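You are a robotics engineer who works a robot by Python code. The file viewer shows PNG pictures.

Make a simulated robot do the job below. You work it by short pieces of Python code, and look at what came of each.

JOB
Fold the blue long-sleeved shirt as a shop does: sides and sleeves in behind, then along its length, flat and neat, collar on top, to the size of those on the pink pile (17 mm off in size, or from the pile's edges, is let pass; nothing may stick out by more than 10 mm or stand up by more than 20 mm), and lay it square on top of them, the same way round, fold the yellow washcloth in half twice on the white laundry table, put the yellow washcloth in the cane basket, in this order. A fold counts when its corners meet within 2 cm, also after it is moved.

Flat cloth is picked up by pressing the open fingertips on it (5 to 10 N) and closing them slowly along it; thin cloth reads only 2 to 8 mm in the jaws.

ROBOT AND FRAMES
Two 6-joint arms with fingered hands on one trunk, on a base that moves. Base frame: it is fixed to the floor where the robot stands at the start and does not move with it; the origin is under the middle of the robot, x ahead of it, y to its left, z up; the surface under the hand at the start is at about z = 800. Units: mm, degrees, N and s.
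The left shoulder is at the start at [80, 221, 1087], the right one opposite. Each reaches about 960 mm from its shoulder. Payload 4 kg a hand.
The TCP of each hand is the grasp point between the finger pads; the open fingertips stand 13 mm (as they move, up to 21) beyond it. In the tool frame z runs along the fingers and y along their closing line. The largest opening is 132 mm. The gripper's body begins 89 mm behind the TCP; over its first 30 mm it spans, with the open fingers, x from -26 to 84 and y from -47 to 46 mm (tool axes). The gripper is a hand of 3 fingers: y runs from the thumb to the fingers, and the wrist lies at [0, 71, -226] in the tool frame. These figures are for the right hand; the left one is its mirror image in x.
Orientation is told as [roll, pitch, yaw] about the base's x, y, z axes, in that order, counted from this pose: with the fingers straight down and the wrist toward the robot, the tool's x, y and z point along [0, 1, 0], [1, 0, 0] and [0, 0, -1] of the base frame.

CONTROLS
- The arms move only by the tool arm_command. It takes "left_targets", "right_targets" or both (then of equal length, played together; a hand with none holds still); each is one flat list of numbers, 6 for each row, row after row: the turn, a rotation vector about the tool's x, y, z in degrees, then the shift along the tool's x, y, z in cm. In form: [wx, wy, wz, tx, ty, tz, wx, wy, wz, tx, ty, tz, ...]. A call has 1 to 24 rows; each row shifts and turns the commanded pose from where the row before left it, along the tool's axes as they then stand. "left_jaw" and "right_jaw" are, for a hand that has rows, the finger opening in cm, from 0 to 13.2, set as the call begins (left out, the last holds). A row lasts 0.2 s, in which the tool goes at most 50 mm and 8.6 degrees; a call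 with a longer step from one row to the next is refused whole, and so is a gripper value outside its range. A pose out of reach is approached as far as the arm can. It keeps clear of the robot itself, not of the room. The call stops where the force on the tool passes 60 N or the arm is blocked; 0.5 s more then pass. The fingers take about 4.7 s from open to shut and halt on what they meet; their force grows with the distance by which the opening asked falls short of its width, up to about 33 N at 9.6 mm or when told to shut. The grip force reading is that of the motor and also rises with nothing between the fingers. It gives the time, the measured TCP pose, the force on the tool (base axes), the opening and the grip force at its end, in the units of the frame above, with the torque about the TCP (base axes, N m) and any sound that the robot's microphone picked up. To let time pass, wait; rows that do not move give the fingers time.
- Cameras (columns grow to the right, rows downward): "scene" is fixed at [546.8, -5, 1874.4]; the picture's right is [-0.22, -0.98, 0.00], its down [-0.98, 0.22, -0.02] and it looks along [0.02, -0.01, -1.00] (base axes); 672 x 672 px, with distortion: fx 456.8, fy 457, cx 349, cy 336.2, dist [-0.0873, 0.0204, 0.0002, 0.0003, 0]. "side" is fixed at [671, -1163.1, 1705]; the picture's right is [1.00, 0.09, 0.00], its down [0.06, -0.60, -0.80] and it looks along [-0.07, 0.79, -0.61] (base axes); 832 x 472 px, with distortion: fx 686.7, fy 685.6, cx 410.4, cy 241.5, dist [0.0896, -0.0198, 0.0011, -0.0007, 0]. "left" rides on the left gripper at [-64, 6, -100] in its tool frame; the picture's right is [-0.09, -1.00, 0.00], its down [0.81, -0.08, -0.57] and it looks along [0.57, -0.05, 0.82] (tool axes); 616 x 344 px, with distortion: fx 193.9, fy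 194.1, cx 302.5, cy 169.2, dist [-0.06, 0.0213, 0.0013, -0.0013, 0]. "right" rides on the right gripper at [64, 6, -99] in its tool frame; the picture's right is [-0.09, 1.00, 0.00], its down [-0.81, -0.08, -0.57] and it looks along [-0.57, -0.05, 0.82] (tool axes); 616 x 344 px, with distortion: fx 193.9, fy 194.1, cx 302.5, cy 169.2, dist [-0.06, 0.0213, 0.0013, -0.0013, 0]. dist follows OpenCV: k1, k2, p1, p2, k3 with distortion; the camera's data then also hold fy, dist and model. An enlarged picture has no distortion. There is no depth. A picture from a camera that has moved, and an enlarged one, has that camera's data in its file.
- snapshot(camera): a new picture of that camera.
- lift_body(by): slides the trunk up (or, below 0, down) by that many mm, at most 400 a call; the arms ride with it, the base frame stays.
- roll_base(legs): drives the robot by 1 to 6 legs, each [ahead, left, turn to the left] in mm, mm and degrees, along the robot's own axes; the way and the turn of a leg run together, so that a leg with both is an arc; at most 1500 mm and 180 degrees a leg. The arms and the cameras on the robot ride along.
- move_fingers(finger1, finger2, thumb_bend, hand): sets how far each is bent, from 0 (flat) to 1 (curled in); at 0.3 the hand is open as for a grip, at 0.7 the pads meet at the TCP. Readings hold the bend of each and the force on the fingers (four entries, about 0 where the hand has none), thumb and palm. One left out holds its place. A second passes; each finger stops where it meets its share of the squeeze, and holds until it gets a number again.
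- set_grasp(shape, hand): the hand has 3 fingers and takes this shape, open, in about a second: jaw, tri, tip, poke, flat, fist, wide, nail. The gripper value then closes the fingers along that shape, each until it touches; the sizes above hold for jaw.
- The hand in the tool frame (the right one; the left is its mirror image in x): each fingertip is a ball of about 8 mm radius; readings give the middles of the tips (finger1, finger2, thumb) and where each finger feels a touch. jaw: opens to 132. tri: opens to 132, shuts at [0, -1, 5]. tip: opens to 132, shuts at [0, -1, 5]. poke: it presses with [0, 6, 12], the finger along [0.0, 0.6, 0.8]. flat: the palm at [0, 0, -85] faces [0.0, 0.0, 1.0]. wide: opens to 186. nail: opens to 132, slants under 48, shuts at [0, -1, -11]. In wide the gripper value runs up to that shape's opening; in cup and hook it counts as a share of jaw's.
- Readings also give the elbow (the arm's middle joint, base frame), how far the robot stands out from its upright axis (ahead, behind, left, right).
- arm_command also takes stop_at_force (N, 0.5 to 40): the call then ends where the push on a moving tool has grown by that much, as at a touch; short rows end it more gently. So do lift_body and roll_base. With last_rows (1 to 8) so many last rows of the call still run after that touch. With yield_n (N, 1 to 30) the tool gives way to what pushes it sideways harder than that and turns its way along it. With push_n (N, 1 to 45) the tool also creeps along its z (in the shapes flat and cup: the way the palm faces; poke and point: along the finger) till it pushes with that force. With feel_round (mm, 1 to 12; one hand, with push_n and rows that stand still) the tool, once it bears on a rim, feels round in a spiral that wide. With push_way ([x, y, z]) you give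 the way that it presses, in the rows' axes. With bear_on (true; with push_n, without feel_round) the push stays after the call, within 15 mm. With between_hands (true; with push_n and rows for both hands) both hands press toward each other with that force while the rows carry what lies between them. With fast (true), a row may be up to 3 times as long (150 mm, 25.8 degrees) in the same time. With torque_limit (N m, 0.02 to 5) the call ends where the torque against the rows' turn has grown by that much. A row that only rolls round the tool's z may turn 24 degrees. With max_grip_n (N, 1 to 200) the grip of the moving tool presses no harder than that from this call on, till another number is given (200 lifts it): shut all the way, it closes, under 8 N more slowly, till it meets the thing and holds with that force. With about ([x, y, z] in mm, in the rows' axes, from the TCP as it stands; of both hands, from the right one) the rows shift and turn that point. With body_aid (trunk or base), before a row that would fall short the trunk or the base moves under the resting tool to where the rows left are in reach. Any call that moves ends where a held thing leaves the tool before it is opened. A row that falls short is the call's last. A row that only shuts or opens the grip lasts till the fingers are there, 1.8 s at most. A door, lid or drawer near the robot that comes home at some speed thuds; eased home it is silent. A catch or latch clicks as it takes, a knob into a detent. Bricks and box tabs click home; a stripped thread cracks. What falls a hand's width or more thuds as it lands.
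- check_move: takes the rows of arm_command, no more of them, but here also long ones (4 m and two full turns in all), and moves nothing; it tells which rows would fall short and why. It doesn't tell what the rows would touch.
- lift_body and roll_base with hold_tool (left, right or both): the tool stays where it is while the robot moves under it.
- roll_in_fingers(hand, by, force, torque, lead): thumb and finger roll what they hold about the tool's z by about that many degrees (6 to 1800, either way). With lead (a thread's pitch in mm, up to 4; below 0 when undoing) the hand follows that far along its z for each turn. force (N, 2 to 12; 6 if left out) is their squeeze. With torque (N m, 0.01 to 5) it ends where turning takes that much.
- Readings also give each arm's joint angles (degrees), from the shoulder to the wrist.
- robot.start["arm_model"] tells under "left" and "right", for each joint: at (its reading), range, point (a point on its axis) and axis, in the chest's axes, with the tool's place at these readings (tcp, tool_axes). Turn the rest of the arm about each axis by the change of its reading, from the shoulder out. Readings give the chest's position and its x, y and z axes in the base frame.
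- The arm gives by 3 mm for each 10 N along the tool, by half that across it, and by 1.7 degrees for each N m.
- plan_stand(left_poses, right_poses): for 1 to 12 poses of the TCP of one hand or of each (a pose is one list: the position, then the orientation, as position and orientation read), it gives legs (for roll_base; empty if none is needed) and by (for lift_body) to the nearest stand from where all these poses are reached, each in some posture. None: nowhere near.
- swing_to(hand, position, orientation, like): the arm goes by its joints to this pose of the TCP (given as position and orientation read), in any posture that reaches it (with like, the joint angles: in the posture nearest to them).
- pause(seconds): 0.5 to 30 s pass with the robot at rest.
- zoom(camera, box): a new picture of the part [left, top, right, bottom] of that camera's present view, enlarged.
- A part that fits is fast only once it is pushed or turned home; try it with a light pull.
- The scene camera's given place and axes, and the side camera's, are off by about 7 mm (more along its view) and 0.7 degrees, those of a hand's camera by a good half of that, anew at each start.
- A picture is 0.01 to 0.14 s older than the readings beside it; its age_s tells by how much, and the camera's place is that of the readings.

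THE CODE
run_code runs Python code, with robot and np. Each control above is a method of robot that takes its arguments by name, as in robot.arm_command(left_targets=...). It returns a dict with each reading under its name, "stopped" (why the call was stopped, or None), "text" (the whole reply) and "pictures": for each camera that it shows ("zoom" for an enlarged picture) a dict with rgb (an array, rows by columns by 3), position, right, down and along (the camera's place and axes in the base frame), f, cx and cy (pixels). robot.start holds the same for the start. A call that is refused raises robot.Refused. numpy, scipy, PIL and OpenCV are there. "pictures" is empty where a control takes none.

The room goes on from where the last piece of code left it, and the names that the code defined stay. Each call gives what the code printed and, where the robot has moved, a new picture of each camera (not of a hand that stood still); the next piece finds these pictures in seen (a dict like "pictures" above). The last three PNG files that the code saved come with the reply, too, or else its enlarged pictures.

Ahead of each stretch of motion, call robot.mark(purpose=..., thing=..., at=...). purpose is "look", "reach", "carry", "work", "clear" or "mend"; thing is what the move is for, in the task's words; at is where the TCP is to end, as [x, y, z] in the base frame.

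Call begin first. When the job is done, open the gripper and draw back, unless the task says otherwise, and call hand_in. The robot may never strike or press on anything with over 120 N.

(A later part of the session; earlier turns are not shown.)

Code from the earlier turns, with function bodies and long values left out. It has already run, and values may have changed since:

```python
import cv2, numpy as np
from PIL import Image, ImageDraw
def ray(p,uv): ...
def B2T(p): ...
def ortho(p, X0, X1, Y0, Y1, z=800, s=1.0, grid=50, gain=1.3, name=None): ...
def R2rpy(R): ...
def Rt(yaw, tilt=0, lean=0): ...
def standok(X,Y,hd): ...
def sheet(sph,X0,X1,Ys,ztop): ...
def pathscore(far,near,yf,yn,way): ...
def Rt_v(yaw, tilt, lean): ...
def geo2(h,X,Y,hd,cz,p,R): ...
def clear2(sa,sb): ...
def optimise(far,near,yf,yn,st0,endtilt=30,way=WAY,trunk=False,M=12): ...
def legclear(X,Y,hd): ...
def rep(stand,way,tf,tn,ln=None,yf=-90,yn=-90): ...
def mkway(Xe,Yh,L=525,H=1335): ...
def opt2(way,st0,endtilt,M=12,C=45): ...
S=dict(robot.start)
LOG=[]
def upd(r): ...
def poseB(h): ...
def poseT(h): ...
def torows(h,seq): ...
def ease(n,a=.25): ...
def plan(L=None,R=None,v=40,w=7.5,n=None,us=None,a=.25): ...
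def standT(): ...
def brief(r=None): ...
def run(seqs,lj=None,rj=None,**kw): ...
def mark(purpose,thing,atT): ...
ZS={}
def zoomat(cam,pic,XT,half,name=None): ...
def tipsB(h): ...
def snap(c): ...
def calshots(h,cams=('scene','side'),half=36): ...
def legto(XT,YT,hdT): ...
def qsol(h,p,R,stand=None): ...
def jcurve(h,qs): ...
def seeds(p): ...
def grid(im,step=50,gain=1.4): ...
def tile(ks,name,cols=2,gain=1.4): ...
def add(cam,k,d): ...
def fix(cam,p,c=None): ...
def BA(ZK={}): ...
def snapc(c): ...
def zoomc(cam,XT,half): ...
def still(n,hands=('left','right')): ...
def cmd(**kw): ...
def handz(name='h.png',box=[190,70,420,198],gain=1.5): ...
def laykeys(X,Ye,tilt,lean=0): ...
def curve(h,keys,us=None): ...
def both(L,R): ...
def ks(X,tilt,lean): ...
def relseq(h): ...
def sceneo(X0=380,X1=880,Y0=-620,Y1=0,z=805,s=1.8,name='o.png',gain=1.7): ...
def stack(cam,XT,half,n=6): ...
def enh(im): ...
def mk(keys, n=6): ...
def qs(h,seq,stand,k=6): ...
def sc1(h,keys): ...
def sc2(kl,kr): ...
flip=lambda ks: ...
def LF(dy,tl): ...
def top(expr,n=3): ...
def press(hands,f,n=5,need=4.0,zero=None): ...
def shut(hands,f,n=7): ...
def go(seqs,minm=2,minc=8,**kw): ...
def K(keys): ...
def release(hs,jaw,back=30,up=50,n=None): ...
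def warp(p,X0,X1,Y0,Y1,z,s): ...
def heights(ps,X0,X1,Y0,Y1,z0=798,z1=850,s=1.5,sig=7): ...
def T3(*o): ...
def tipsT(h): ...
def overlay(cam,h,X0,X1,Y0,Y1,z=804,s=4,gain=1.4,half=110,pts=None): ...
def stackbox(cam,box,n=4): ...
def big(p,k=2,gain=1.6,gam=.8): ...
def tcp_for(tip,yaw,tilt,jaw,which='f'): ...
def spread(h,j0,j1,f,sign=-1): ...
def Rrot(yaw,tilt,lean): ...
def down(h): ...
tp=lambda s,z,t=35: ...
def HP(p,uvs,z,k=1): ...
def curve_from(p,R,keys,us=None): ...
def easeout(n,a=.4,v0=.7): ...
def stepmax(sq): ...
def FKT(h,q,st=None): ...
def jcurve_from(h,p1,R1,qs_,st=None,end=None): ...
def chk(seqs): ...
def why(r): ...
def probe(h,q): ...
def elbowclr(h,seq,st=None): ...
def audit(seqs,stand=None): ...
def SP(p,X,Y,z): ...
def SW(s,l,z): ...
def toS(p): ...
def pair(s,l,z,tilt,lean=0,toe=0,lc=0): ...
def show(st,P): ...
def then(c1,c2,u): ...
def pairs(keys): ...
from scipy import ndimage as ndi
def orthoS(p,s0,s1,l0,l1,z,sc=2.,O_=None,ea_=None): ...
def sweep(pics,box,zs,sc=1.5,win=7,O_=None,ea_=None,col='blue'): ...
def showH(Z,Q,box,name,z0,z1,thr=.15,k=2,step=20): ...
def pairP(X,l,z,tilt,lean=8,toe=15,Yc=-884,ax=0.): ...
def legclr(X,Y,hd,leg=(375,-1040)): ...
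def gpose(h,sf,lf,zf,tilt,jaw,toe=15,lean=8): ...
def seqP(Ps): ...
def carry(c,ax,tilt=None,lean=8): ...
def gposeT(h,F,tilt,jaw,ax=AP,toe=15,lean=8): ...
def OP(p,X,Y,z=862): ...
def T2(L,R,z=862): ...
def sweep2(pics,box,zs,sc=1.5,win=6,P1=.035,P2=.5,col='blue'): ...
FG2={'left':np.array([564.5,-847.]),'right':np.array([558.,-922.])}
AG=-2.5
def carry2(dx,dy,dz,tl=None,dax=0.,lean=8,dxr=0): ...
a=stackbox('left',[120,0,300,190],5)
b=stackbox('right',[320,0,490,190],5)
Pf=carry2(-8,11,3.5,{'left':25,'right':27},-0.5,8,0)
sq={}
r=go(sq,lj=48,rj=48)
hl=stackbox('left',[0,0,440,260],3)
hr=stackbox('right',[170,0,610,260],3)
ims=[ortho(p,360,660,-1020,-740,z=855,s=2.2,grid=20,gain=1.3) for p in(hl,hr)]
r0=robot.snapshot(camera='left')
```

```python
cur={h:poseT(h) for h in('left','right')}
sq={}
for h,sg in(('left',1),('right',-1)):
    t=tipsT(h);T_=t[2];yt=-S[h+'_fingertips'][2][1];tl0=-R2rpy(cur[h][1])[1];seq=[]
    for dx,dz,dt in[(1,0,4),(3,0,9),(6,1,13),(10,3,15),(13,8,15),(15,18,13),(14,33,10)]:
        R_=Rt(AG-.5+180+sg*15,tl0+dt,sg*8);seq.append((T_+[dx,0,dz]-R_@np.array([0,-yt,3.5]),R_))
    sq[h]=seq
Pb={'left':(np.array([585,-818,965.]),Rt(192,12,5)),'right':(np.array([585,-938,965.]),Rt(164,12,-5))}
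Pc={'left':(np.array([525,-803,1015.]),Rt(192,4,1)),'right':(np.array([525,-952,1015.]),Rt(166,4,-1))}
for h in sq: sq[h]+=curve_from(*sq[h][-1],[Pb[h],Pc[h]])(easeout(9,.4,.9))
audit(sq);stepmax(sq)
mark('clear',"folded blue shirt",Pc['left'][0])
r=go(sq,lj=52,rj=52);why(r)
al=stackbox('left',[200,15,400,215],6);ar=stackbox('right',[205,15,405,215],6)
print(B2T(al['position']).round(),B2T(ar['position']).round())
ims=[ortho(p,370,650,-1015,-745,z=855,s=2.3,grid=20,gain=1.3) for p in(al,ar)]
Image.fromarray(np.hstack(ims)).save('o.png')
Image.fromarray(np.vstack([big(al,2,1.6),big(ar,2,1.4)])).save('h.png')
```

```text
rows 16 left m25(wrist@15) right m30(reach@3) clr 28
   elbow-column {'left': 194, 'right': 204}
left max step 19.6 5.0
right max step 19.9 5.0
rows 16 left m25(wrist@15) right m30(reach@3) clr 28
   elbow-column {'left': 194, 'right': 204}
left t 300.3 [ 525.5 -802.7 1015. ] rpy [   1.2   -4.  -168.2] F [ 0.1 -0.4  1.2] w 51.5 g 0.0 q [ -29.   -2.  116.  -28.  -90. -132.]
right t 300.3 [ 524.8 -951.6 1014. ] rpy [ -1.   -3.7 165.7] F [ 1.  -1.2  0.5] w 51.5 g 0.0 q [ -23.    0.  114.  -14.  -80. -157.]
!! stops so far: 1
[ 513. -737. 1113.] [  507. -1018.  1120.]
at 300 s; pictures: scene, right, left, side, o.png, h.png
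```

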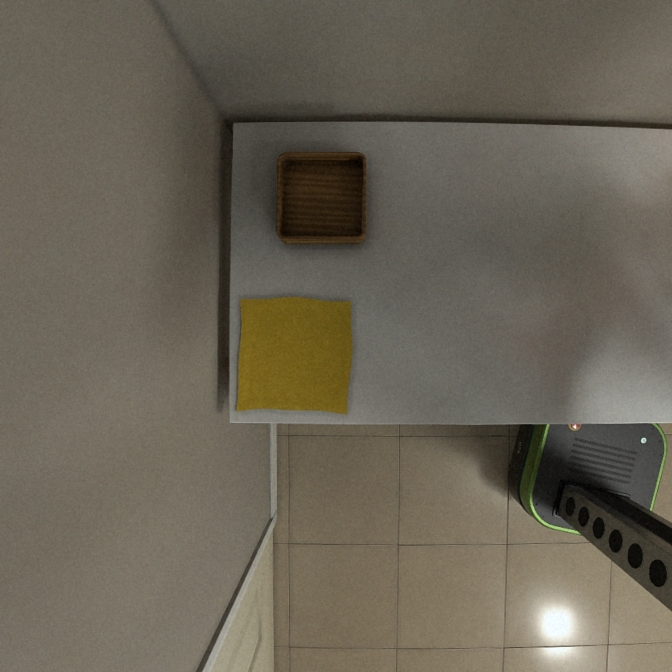

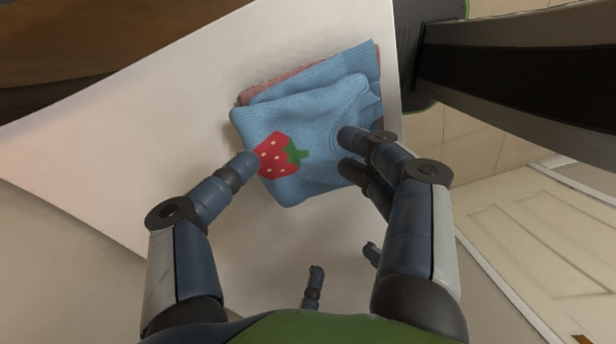

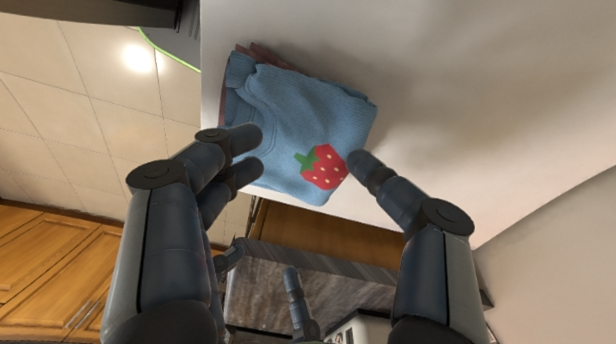

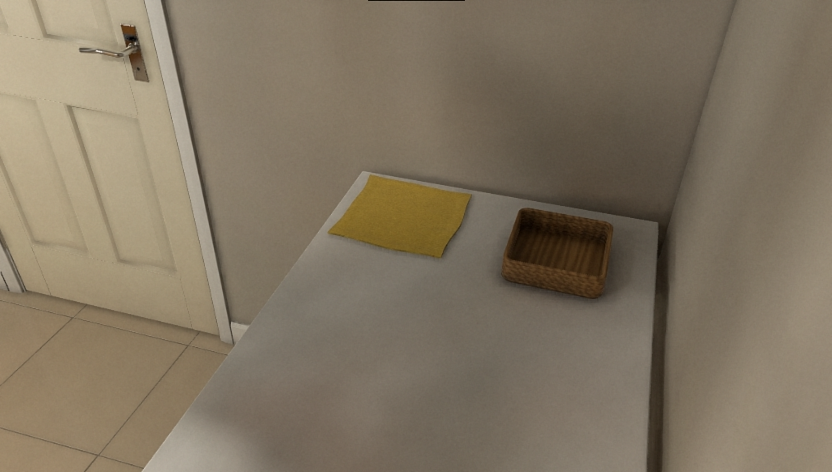

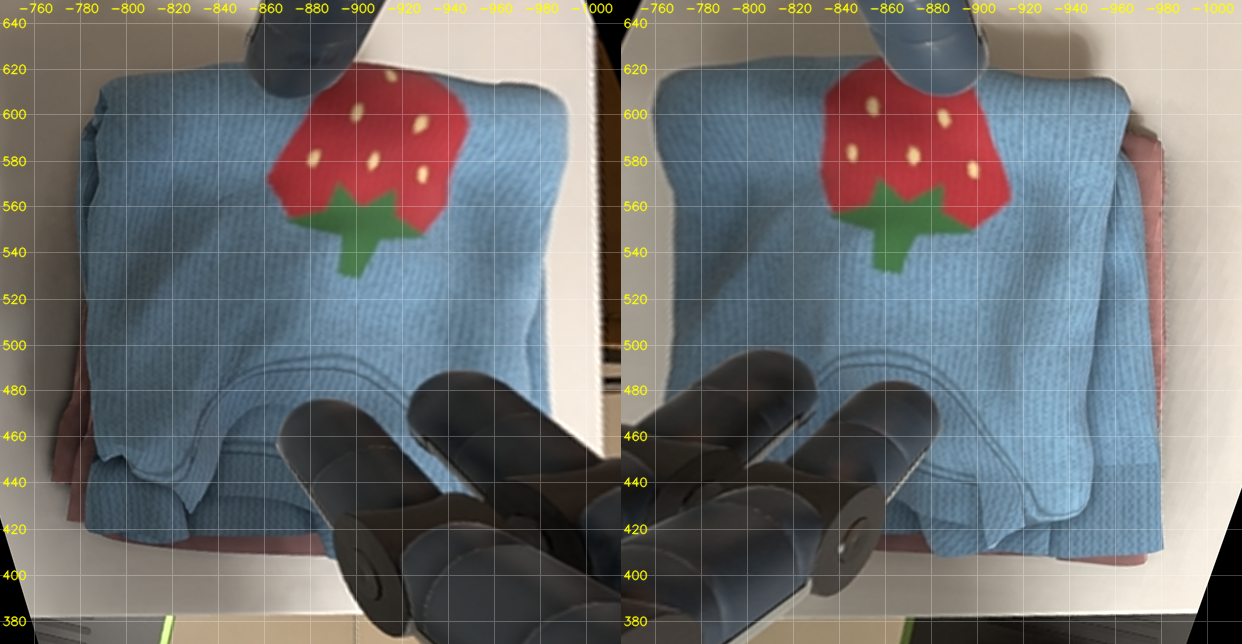

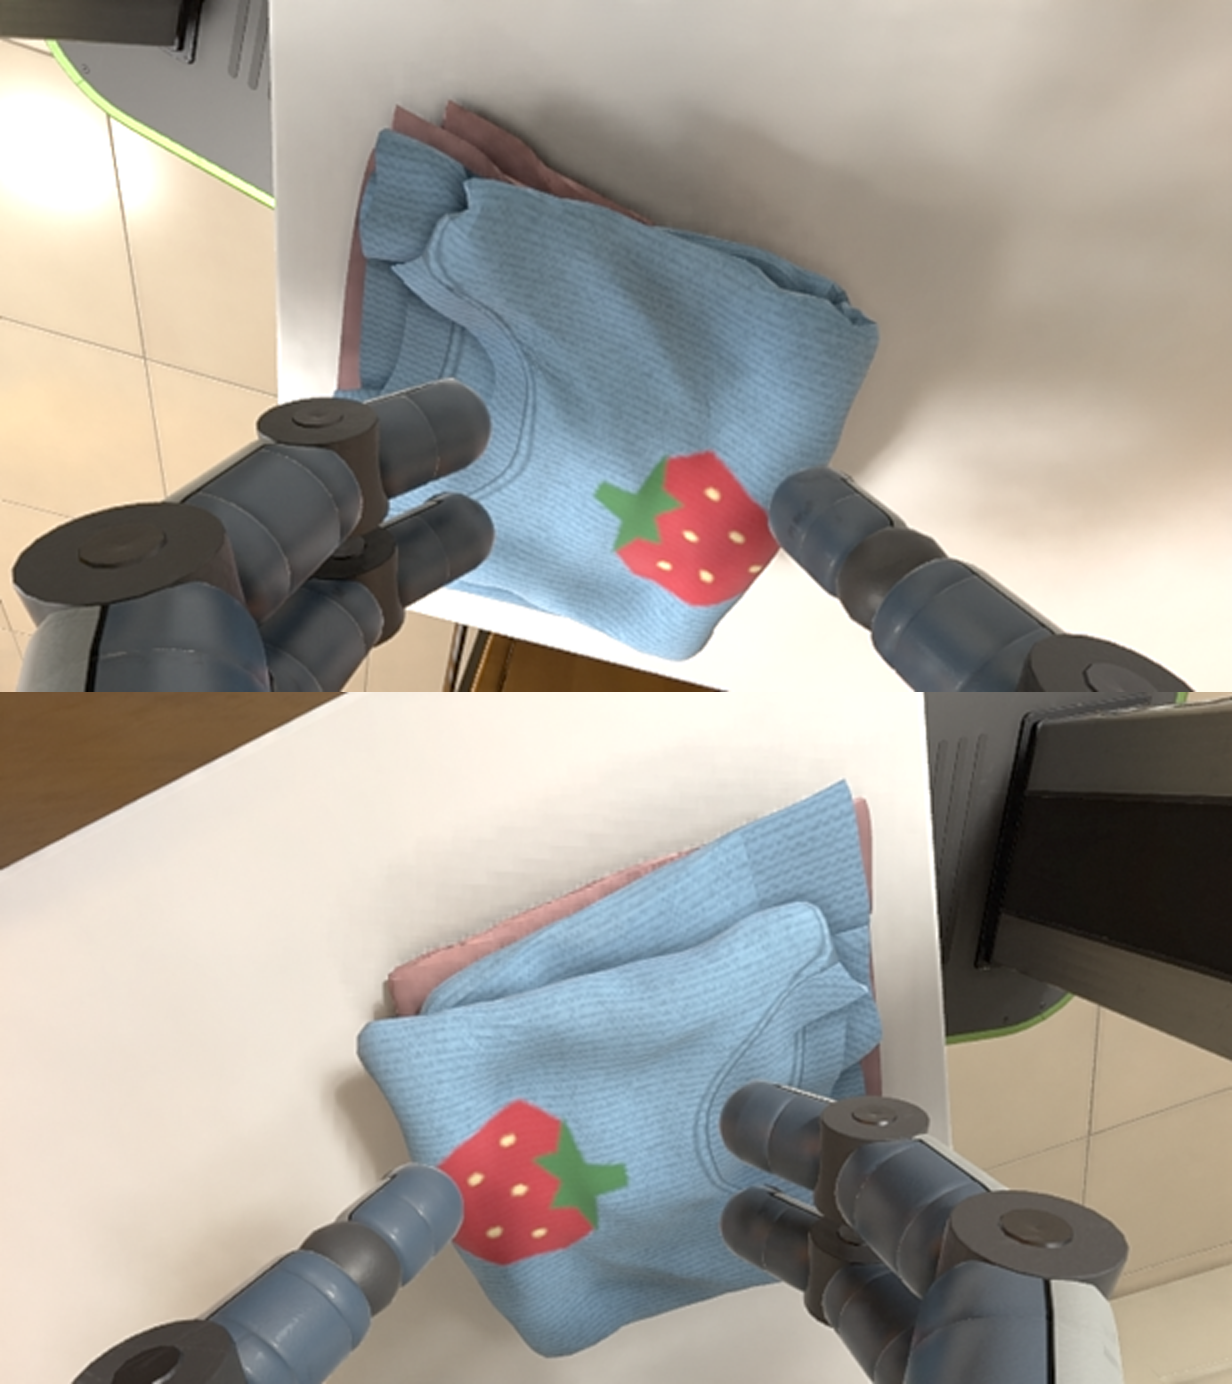

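```python
st=standT()
RL_=Rt(168,0,0);RR_=Rt(171,0,0);jw=51.5
def padL(Yc,z=864.5): return (np.array([577,Yc,z])-RL_@np.array([0,-jw/2-9,4.]),RL_)
def padR(Yc,z=857.): return (np.array([429,Yc,z])-RR_@np.array([-12,jw/2+8,5.]),RR_)
P1={'left':padL(-760),'right':padR(-998)};P2={'left':padL(-785.5),'right':padR(-976.5)}
for P in(P1,P2):
    show(st,P)
    for h in P: print('  ',h,[(P[h][0]+P[h][1]@np.array(o)).round(1).tolist() for o in([-12,jw/2+8,5],[12,jw/2+8,5],[0,-jw/2-9,4])])
Pu={'left':padL(-755,925),'right':padR(-1003,920)}
sq=plan(**seqP([Pu,P1]),v=22);audit(sq);chk(sq)
```

```text
[[-19, -10, 98, -16, -51, -155], [-13, -14, 101, -8, -47, -167]] m44 clr175 elb [169, 152]
   left [[512.5, -734.0, 863.5], [507.5, -757.5, 863.5], [577.0, -760.0, 864.5]]
   right [[429.0, -998.0, 857.0], [425.2, -1021.7, 857.0], [494.8, -1020.6, 858.0]]
[[-22, -8, 96, -19, -52, -150], [-17, -14, 101, -12, -48, -162]] m45 clr130 elb [176, 156]
   left [[512.5, -759.5, 863.5], [507.5, -783.0, 863.5], [577.0, -785.5, 864.5]]
   right [[429.0, -976.5, 857.0], [425.2, -1000.2, 857.0], [494.8, -999.1, 858.0]]
rows 15 left m26(wrist@0) right m31(elb@4) clr 33
   elbow-column {'left': 166, 'right': 149}
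every row is in reach
left fingertips at the last pose, as now bent (base frame): [[331.0, -831.0, 863.0], [321.0, -853.0, 863.0], [389.0, -871.0, 864.0]]
right fingertips at the last pose, as now bent (base frame): [[180.0, -1092.0, 858.0], [189.0, -1070.0, 858.0], [249.0, -1107.0, 859.0]]
at 300 s; pictures: scene, side
```

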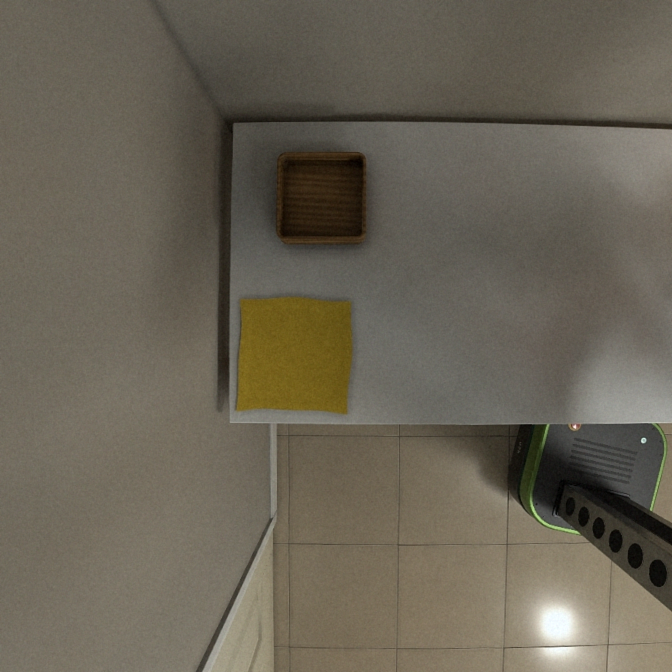

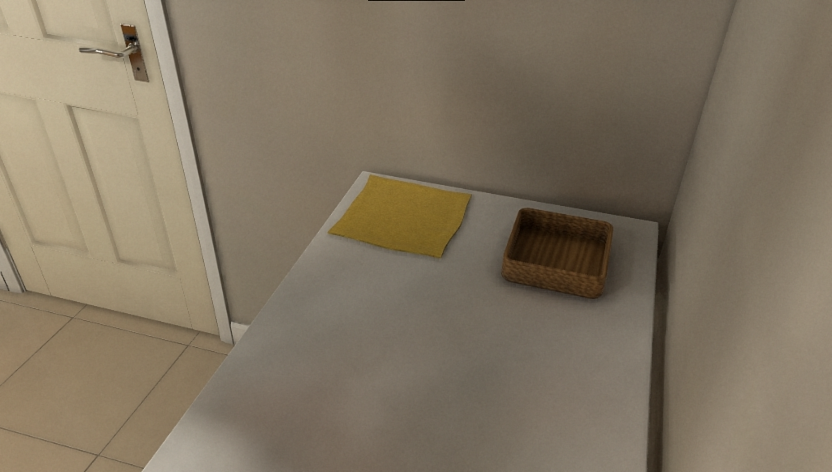

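```python
RL_=Rt(163.5,0,0);RR_=Rt(169,0,0)
P1={'left':padL(-762),'right':padR(-997)};P2={'left':padL(-785.5),'right':padR(-976.5)};Pu={'left':padL(-757,925),'right':padR(-1002,920)}
show(st,P1)
sq=plan(**seqP([Pu,P1]),v=22)
mark('mend',"folded blue shirt, to square it on the pile",P1['left'][0])
r=go(sq);why(r)
hl=stackbox('left',[100,40,500,300],3);hr=stackbox('right',[110,40,510,300],3);tile([hl,hr],'h.png',2,1.5)
ims=[ortho(hl,380,650,-880,-730,z=858,s=2.6,grid=20,gain=1.5),ortho(hr,380,650,-1030,-880,z=848,s=2.6,grid=20,gain=1.3)]
Image.fromarray(np.hstack(ims)).save('o.png');print(B2T(hl['position']).round(),B2T(hr['position']).round())
```

```text
[[-18, -10, 98, -12, -49, -162], [-13, -14, 101, -10, -47, -164]] m44 clr179 elb [168, 152]
rows 15 left m26(wrist@0) right m31(elb@4) clr 33
   elbow-column {'left': 165, 'right': 149}
left t 303.8 [ 543.5 -751.7  868.3] rpy [ -0.1  -0.1 163.6] F [-1.6 -0.2  1.7] w 51.5 g 0.0 q [ -18.  -10.   98.  -12.  -50. -162.]
right t 303.8 [  460.3 -1015.5   862. ] rpy [ -0.1   0.  169.4] F [ 0.6 -1.1  0.8] w 51.5 g 0.0 q [ -13.  -14.  101.  -10.  -48. -165.]
!! stops so far: 1
h.png cell 616 346
[ 556. -688.  967.] [  440. -1080.   968.]
at 304 s; pictures: scene, right, left, side, h.png, o.png
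```

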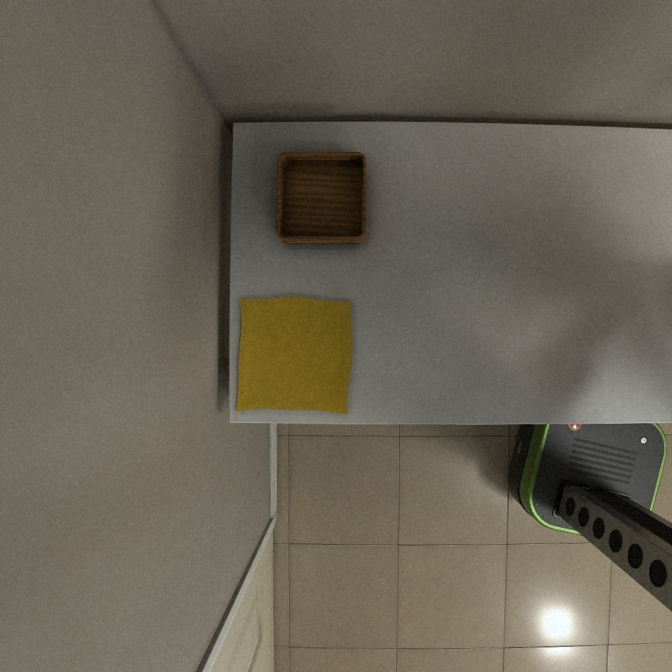

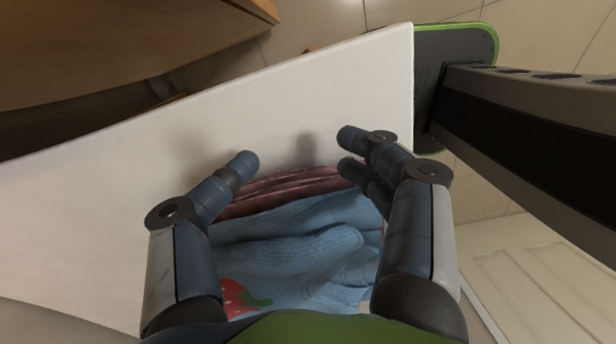

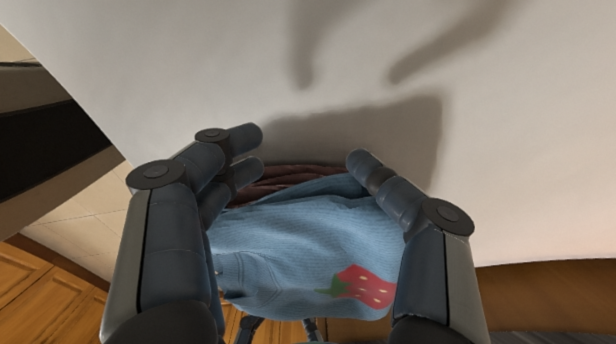

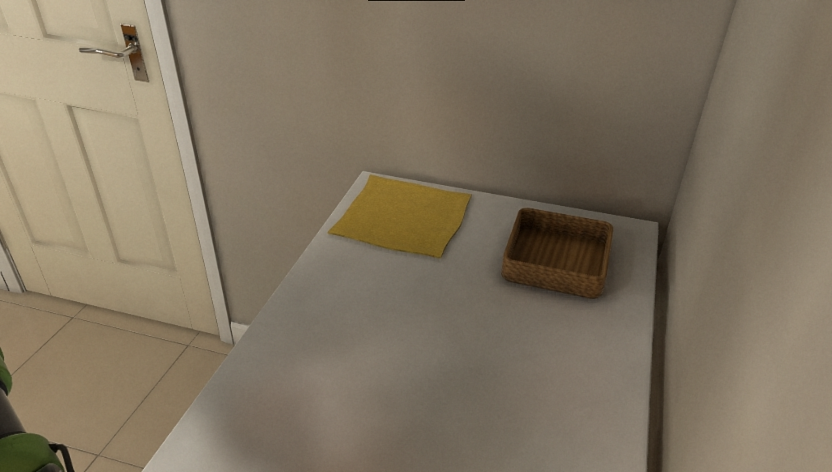

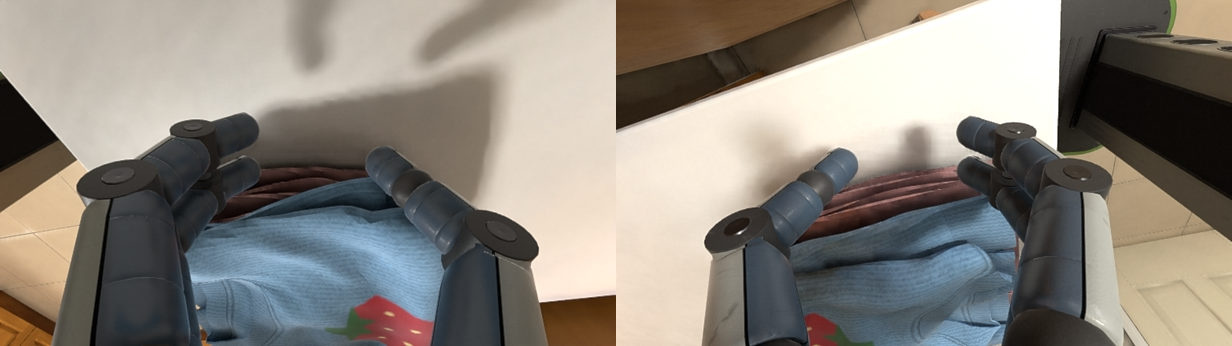

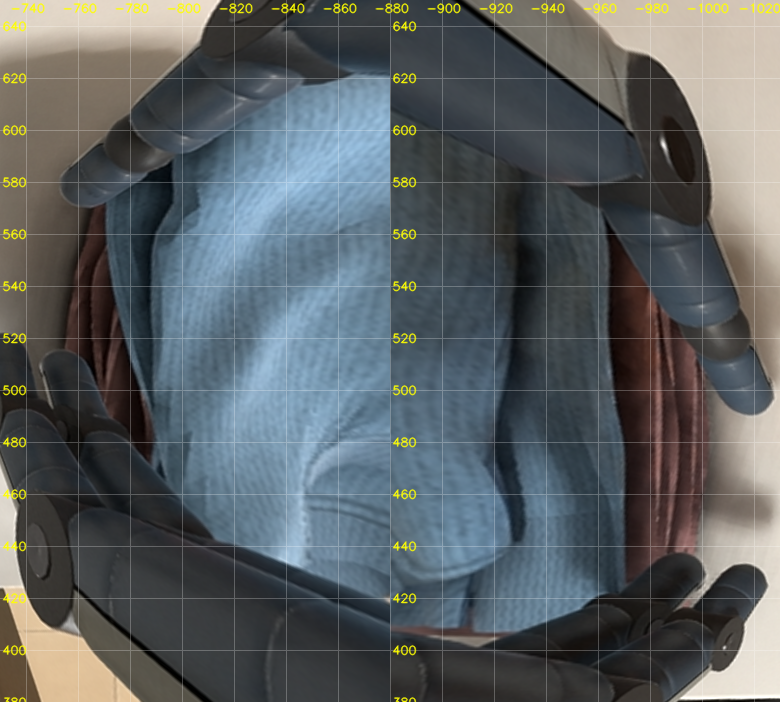

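```python
P1b={'left':padL(-769,860),'right':padR(-990,861)};P2={'left':padL(-784.5,860.5),'right':padR(-976,861)}
sq=plan(**seqP([P1b,P2]),n=8)
mark('mend',"folded blue shirt, to square it on the pile",P2['left'][0])
r=go(sq);why(r)
for h in FG2: print(h,tipsT(h).round(1).tolist(),S[h+'_finger forces'])
hl2=stackbox('left',[100,40,500,300],3);hr2=stackbox('right',[110,40,510,300],3);tile([hl2,hr2],'h.png',2,1.5)
def seeds(p,z):
    im=p['rgb'];m=(im[...,0]>im[...,2]*1.25)&(im[...,1]>im[...,2]*1.08)&(im[...,0]>im[...,1]*1.02)
    red=(im[...,0]>im[...,1]*1.9)&(im[...,0]>im[...,2]*1.7);m&=ndi.binary_fill_holes(ndi.binary_closing(red,iterations=2))&~red
    lab,n=ndi.label(m);c=[ndi.center_of_mass(lab==i+1)[::-1] for i in range(n) if (lab==i+1).sum()>=4]
    return HP(p,c,z)[:,:2].tolist() if c else []
print(seeds(hl,887));print(seeds(hl2,887))
ims=[ortho(p,380,650,-950,-730,z=z,s=2.,grid=20,gain=1.5) for p,z in((hl,885),(hl2,885))]+[ortho(p,380,650,-1030,-880,z=858,s=2.,grid=20,gain=1.3) for p in(hr2,)]
Image.fromarray(np.hstack(ims)).save('o.png')
```

```text
rows 8 left m46(sing@2) right m45(sing@0) clr 138
   elbow-column {'left': 168, 'right': 152}
left t 306.0 [ 543.7 -773.8  864.7] rpy [ -0.2  -0.1 163.7] F [-1.7 -0.2  1.5] w 51.5 g 0.1 q [ -21.   -8.   96.  -14.  -50. -157.]
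right t 306.0 [ 459.2 -995.1  866.4] rpy [ -0.1  -0.1 168.9] F [ 0.1 -2.3  1. ] w 51.5 g 0.1 q [ -17.  -14.  102.  -13.  -49. -159.]
!! stops so far: 1
left [[514.6, -753.1, 860.2], [508.2, -775.8, 859.6], [578.0, -782.9, 860.6]] [0.1, 0.0, 0.0, 0.0, 0.1, 0.1]
right [[424.1, -1001.1, 861.3], [428.2, -977.0, 861.6], [493.5, -1001.9, 862.4]] [0.0, 0.8, 0.0, 0.1, 0.0, 0.1]
h.png cell 616 346
[[549.0, -744.5], [511.5, -757.0], [507.2, -757.9], [339.5, -808.8], [344.2, -815.7], [574.2, -861.4], [344.8, -819.5], [572.9, -882.6], [592.3, -890.7], [570.1, -895.3]]
[[574.5, -862.3], [354.2, -831.2], [346.1, -829.6], [564.8, -870.2], [344.8, -834.3], [353.3, -838.1], [353.5, -839.8], [573.1, -883.8], [592.8, -889.5], [352.7, -844.4], [562.6, -887.8], [569.2, -896.7], [588.0, -909.8]]
at 306 s; pictures: scene, right, left, side, h.png, o.png
```

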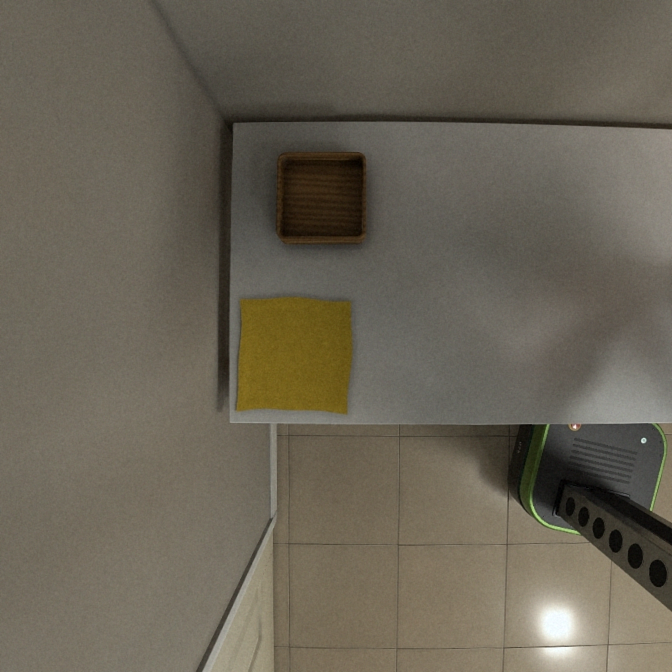

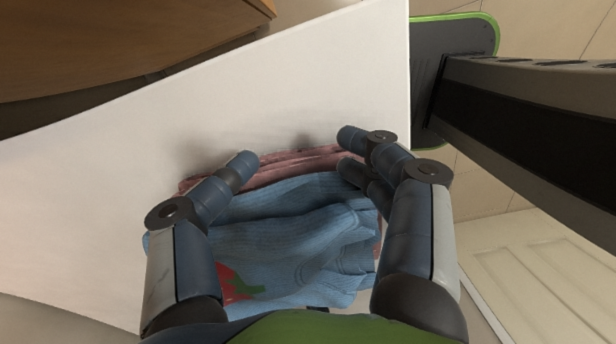

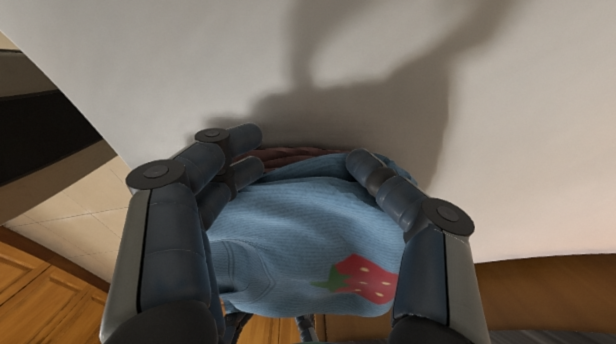

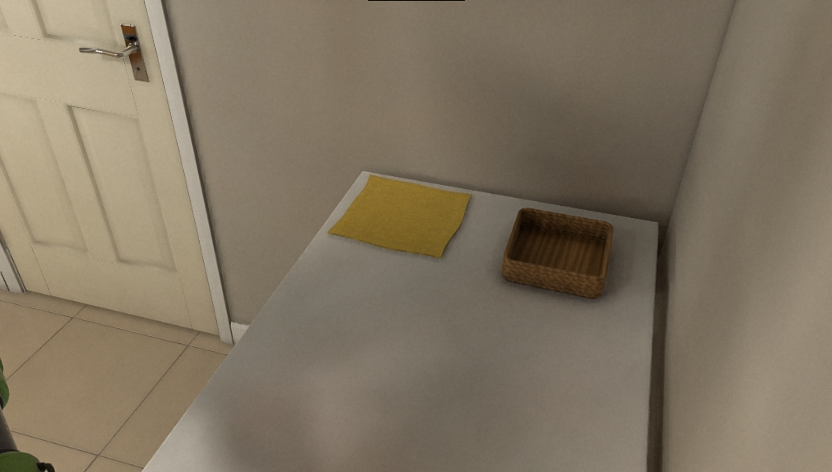

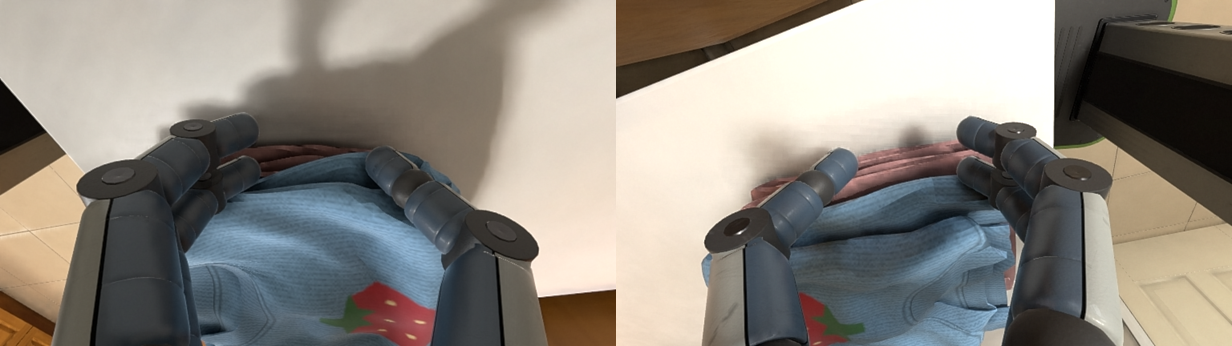

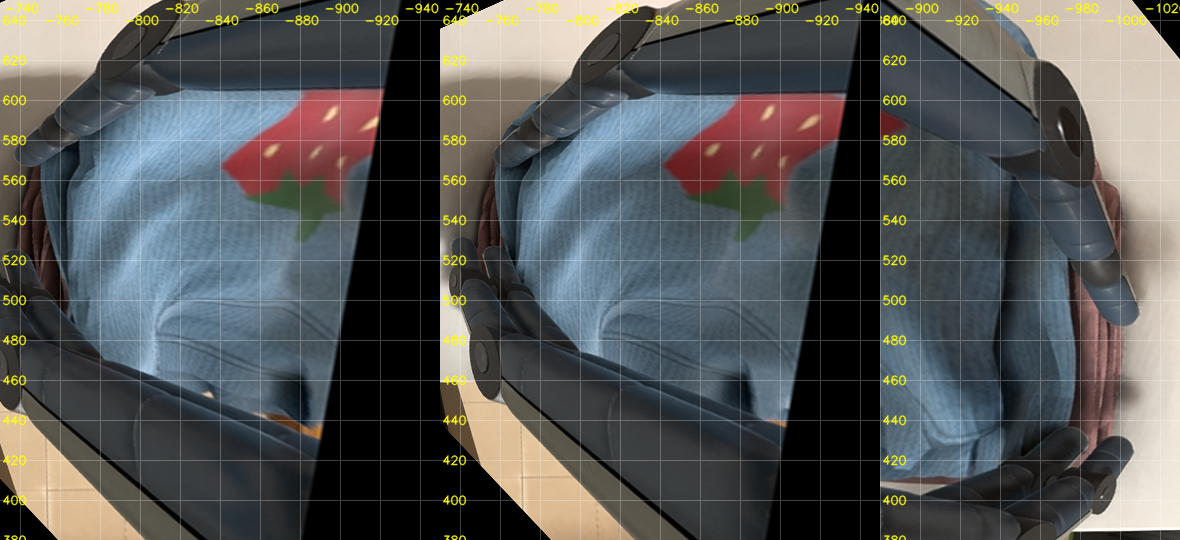

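```python
Pa={'left':padL(-778,868),'right':padR(-983,870)};Pb={'left':padL(-770,925),'right':padR(-990,925)}
Pc={'left':(np.array([525,-798,1015.]),Rt(184,4,1)),'right':(np.array([510,-958,1015.]),Rt(166,4,-1))}
sq=plan(**seqP([Pa,Pb,Pc]),v=24)
mark('clear',"folded blue shirt",Pc['left'][0])
r=go(sq);why(r)
al=stackbox('left',[200,15,400,215],6);ar=stackbox('right',[195,15,395,215],6)
print(B2T(al['position']).round(),B2T(ar['position']).round())
ims=[ortho(p,370,650,-1015,-745,z=857,s=2.3,grid=20,gain=1.3) for p in(al,ar)]
Image.fromarray(np.hstack(ims)).save('o.png')
```

```text
rows 12 left m29(wrist@11) right m30(elb@8) clr 47
   elbow-column {'left': 169, 'right': 152}
left t 309.3 [ 524.8 -797.7 1015.6] rpy [   1.1   -3.7 -176.1] F [-0.9  0.2  1.3] w 51.5 g 0.1 q [ -28.   -3.  117.  -24.  -86. -140.]
right t 309.3 [ 510.6 -957.1 1014.4] rpy [ -0.7  -3.6 166.2] F [ 0.3 -0.9  0. ] w 51.5 g 0.0 q [ -22.   -2.  116.  -14.  -80. -158.]
!! stops so far: 1
[ 521. -732. 1113.] [  493. -1023.  1120.]
at 309 s; pictures: scene, right, left, side, o.png
```

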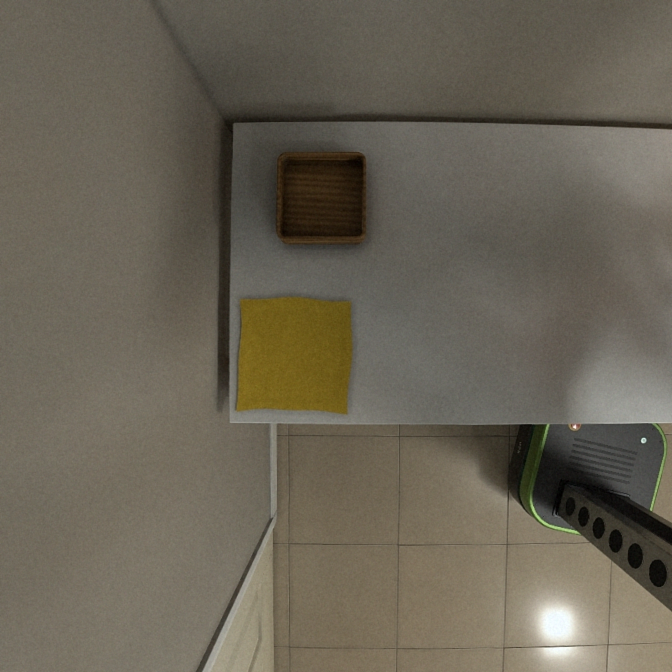

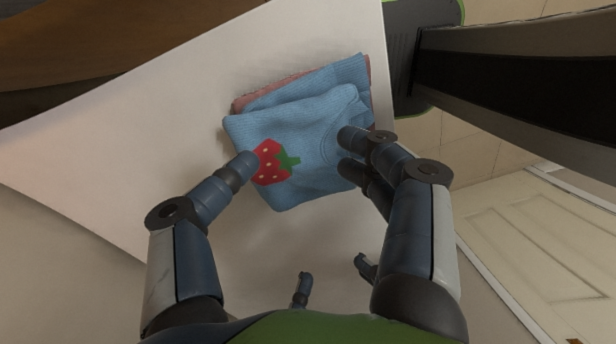

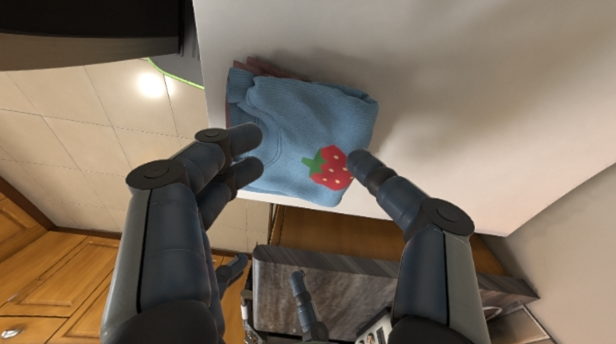

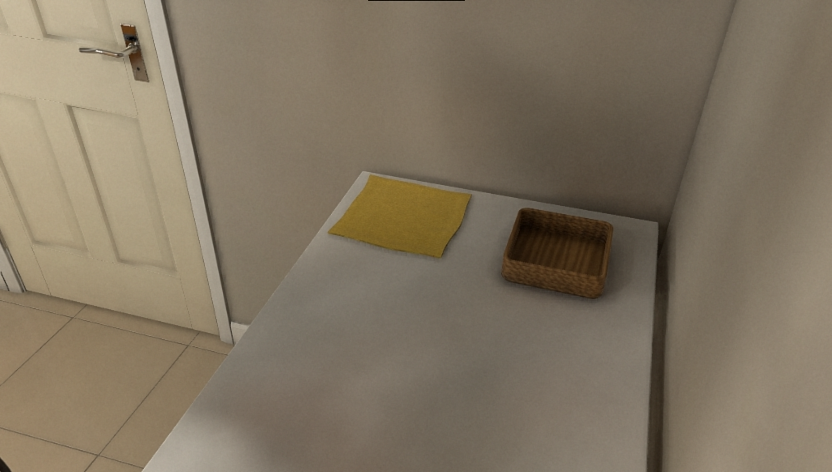

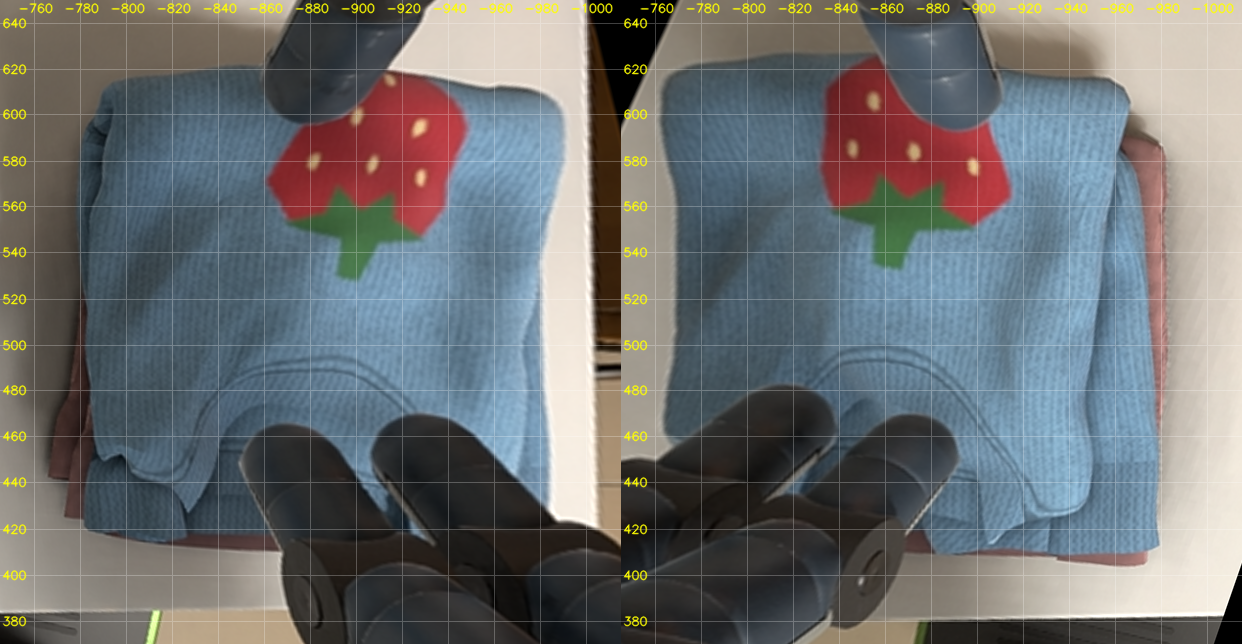

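```python
box=(400,630,-995,-770)
Z,Q=sweep2([al,ar],box,np.arange(835,905,1.))
a=showH(Z,Q,box,'o.png',845,900,.1,k=6,step=15)
m=Q>.2;print(np.percentile(Z[m],[10,25,50,75,90,97]))
ZS['final_l']=al;ZS['final_r']=ar
pc=stack('scene',(660,250,803),150,5);ortho(pc,320,1090,60,480,z=803,s=1.3,gain=1.9,name='o2.png')
ps=stack('side',(670,250,830),190,4);Image.fromarray(big(ps,1,1.5)).save('s.png')
```

```text
[848. 863. 878. 884. 889. 899.]
at 309 s; pictures: o.png, o2.png, s.png
```

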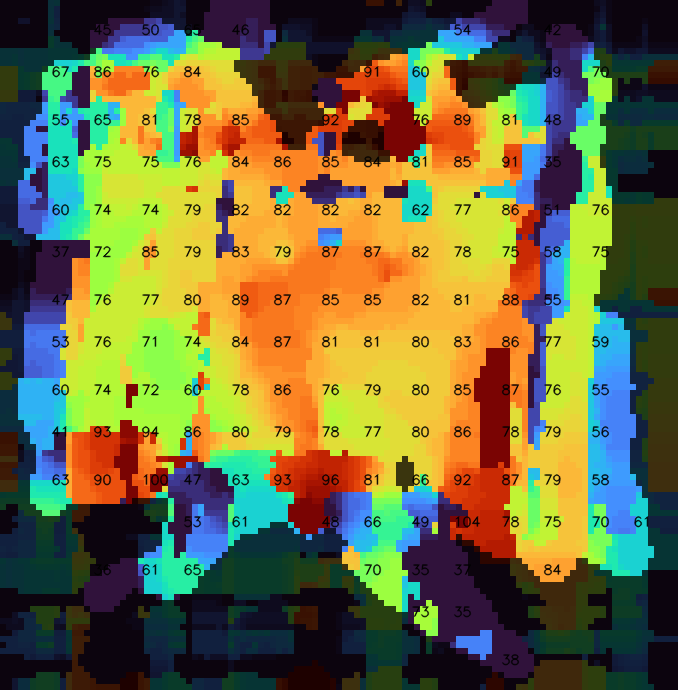

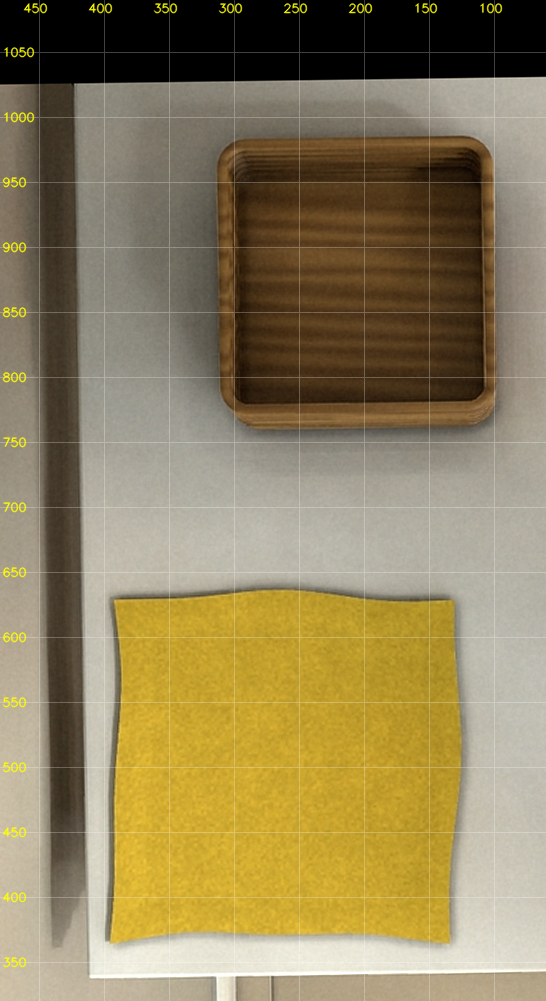

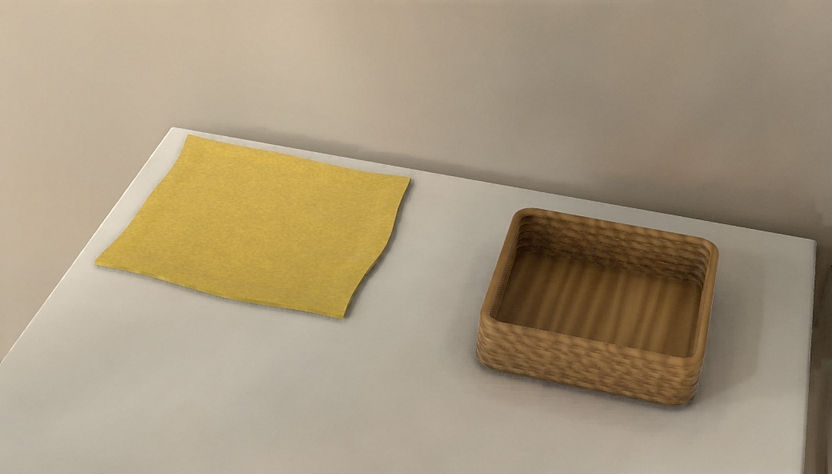

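```python
def hitY(p,uv,Y):
    o=B2T(p['position']);d=B2T(ray(p,np.array([uv],float)))[0];return (o+d*(Y-o[1])/d[1]).round(1)
print('scene cam',B2T(pc['position']).round())
print('right rim',hitY(ps,(590,339),104.5),hitY(ps,(520,328),104),hitY(ps,(660,353),105))
pb=stack('scene',(865,205,850),62,6);ortho(pb,730,1000,80,330,z=862,s=3,grid=10,gain=2.2,name='o.png')
pw=stack('scene',(497,262,803),72,5);ortho(pw,330,660,100,430,z=803,s=2.8,grid=10,gain=1.6,name='o2.png')
print('far-right corner',T3((ps,(344,317)),(pw,SP(pw,628,130.5,803))),'near-right',T3((ps,(95,264)),(pw,SP(pw,364.5,134,803))),'far-left',T3((ps,(411,177)),(pw,SP(pw,628.5,392,803))))
```

```text
scene cam [ 533.  119. 1868.]
right rim [862.9 104.5 861.1] [800.1 104.  857.1] [924.7 105.  861.6]
far-right corner (array([628.1, 130.5, 804.3]), np.float64(0.2)) near-right (array([363.9, 134. , 800. ]), np.float64(0.1)) far-left (array([627.8, 391. , 806.2]), np.float64(0.4))
at 309 s; pictures: o.png, o2.png
```

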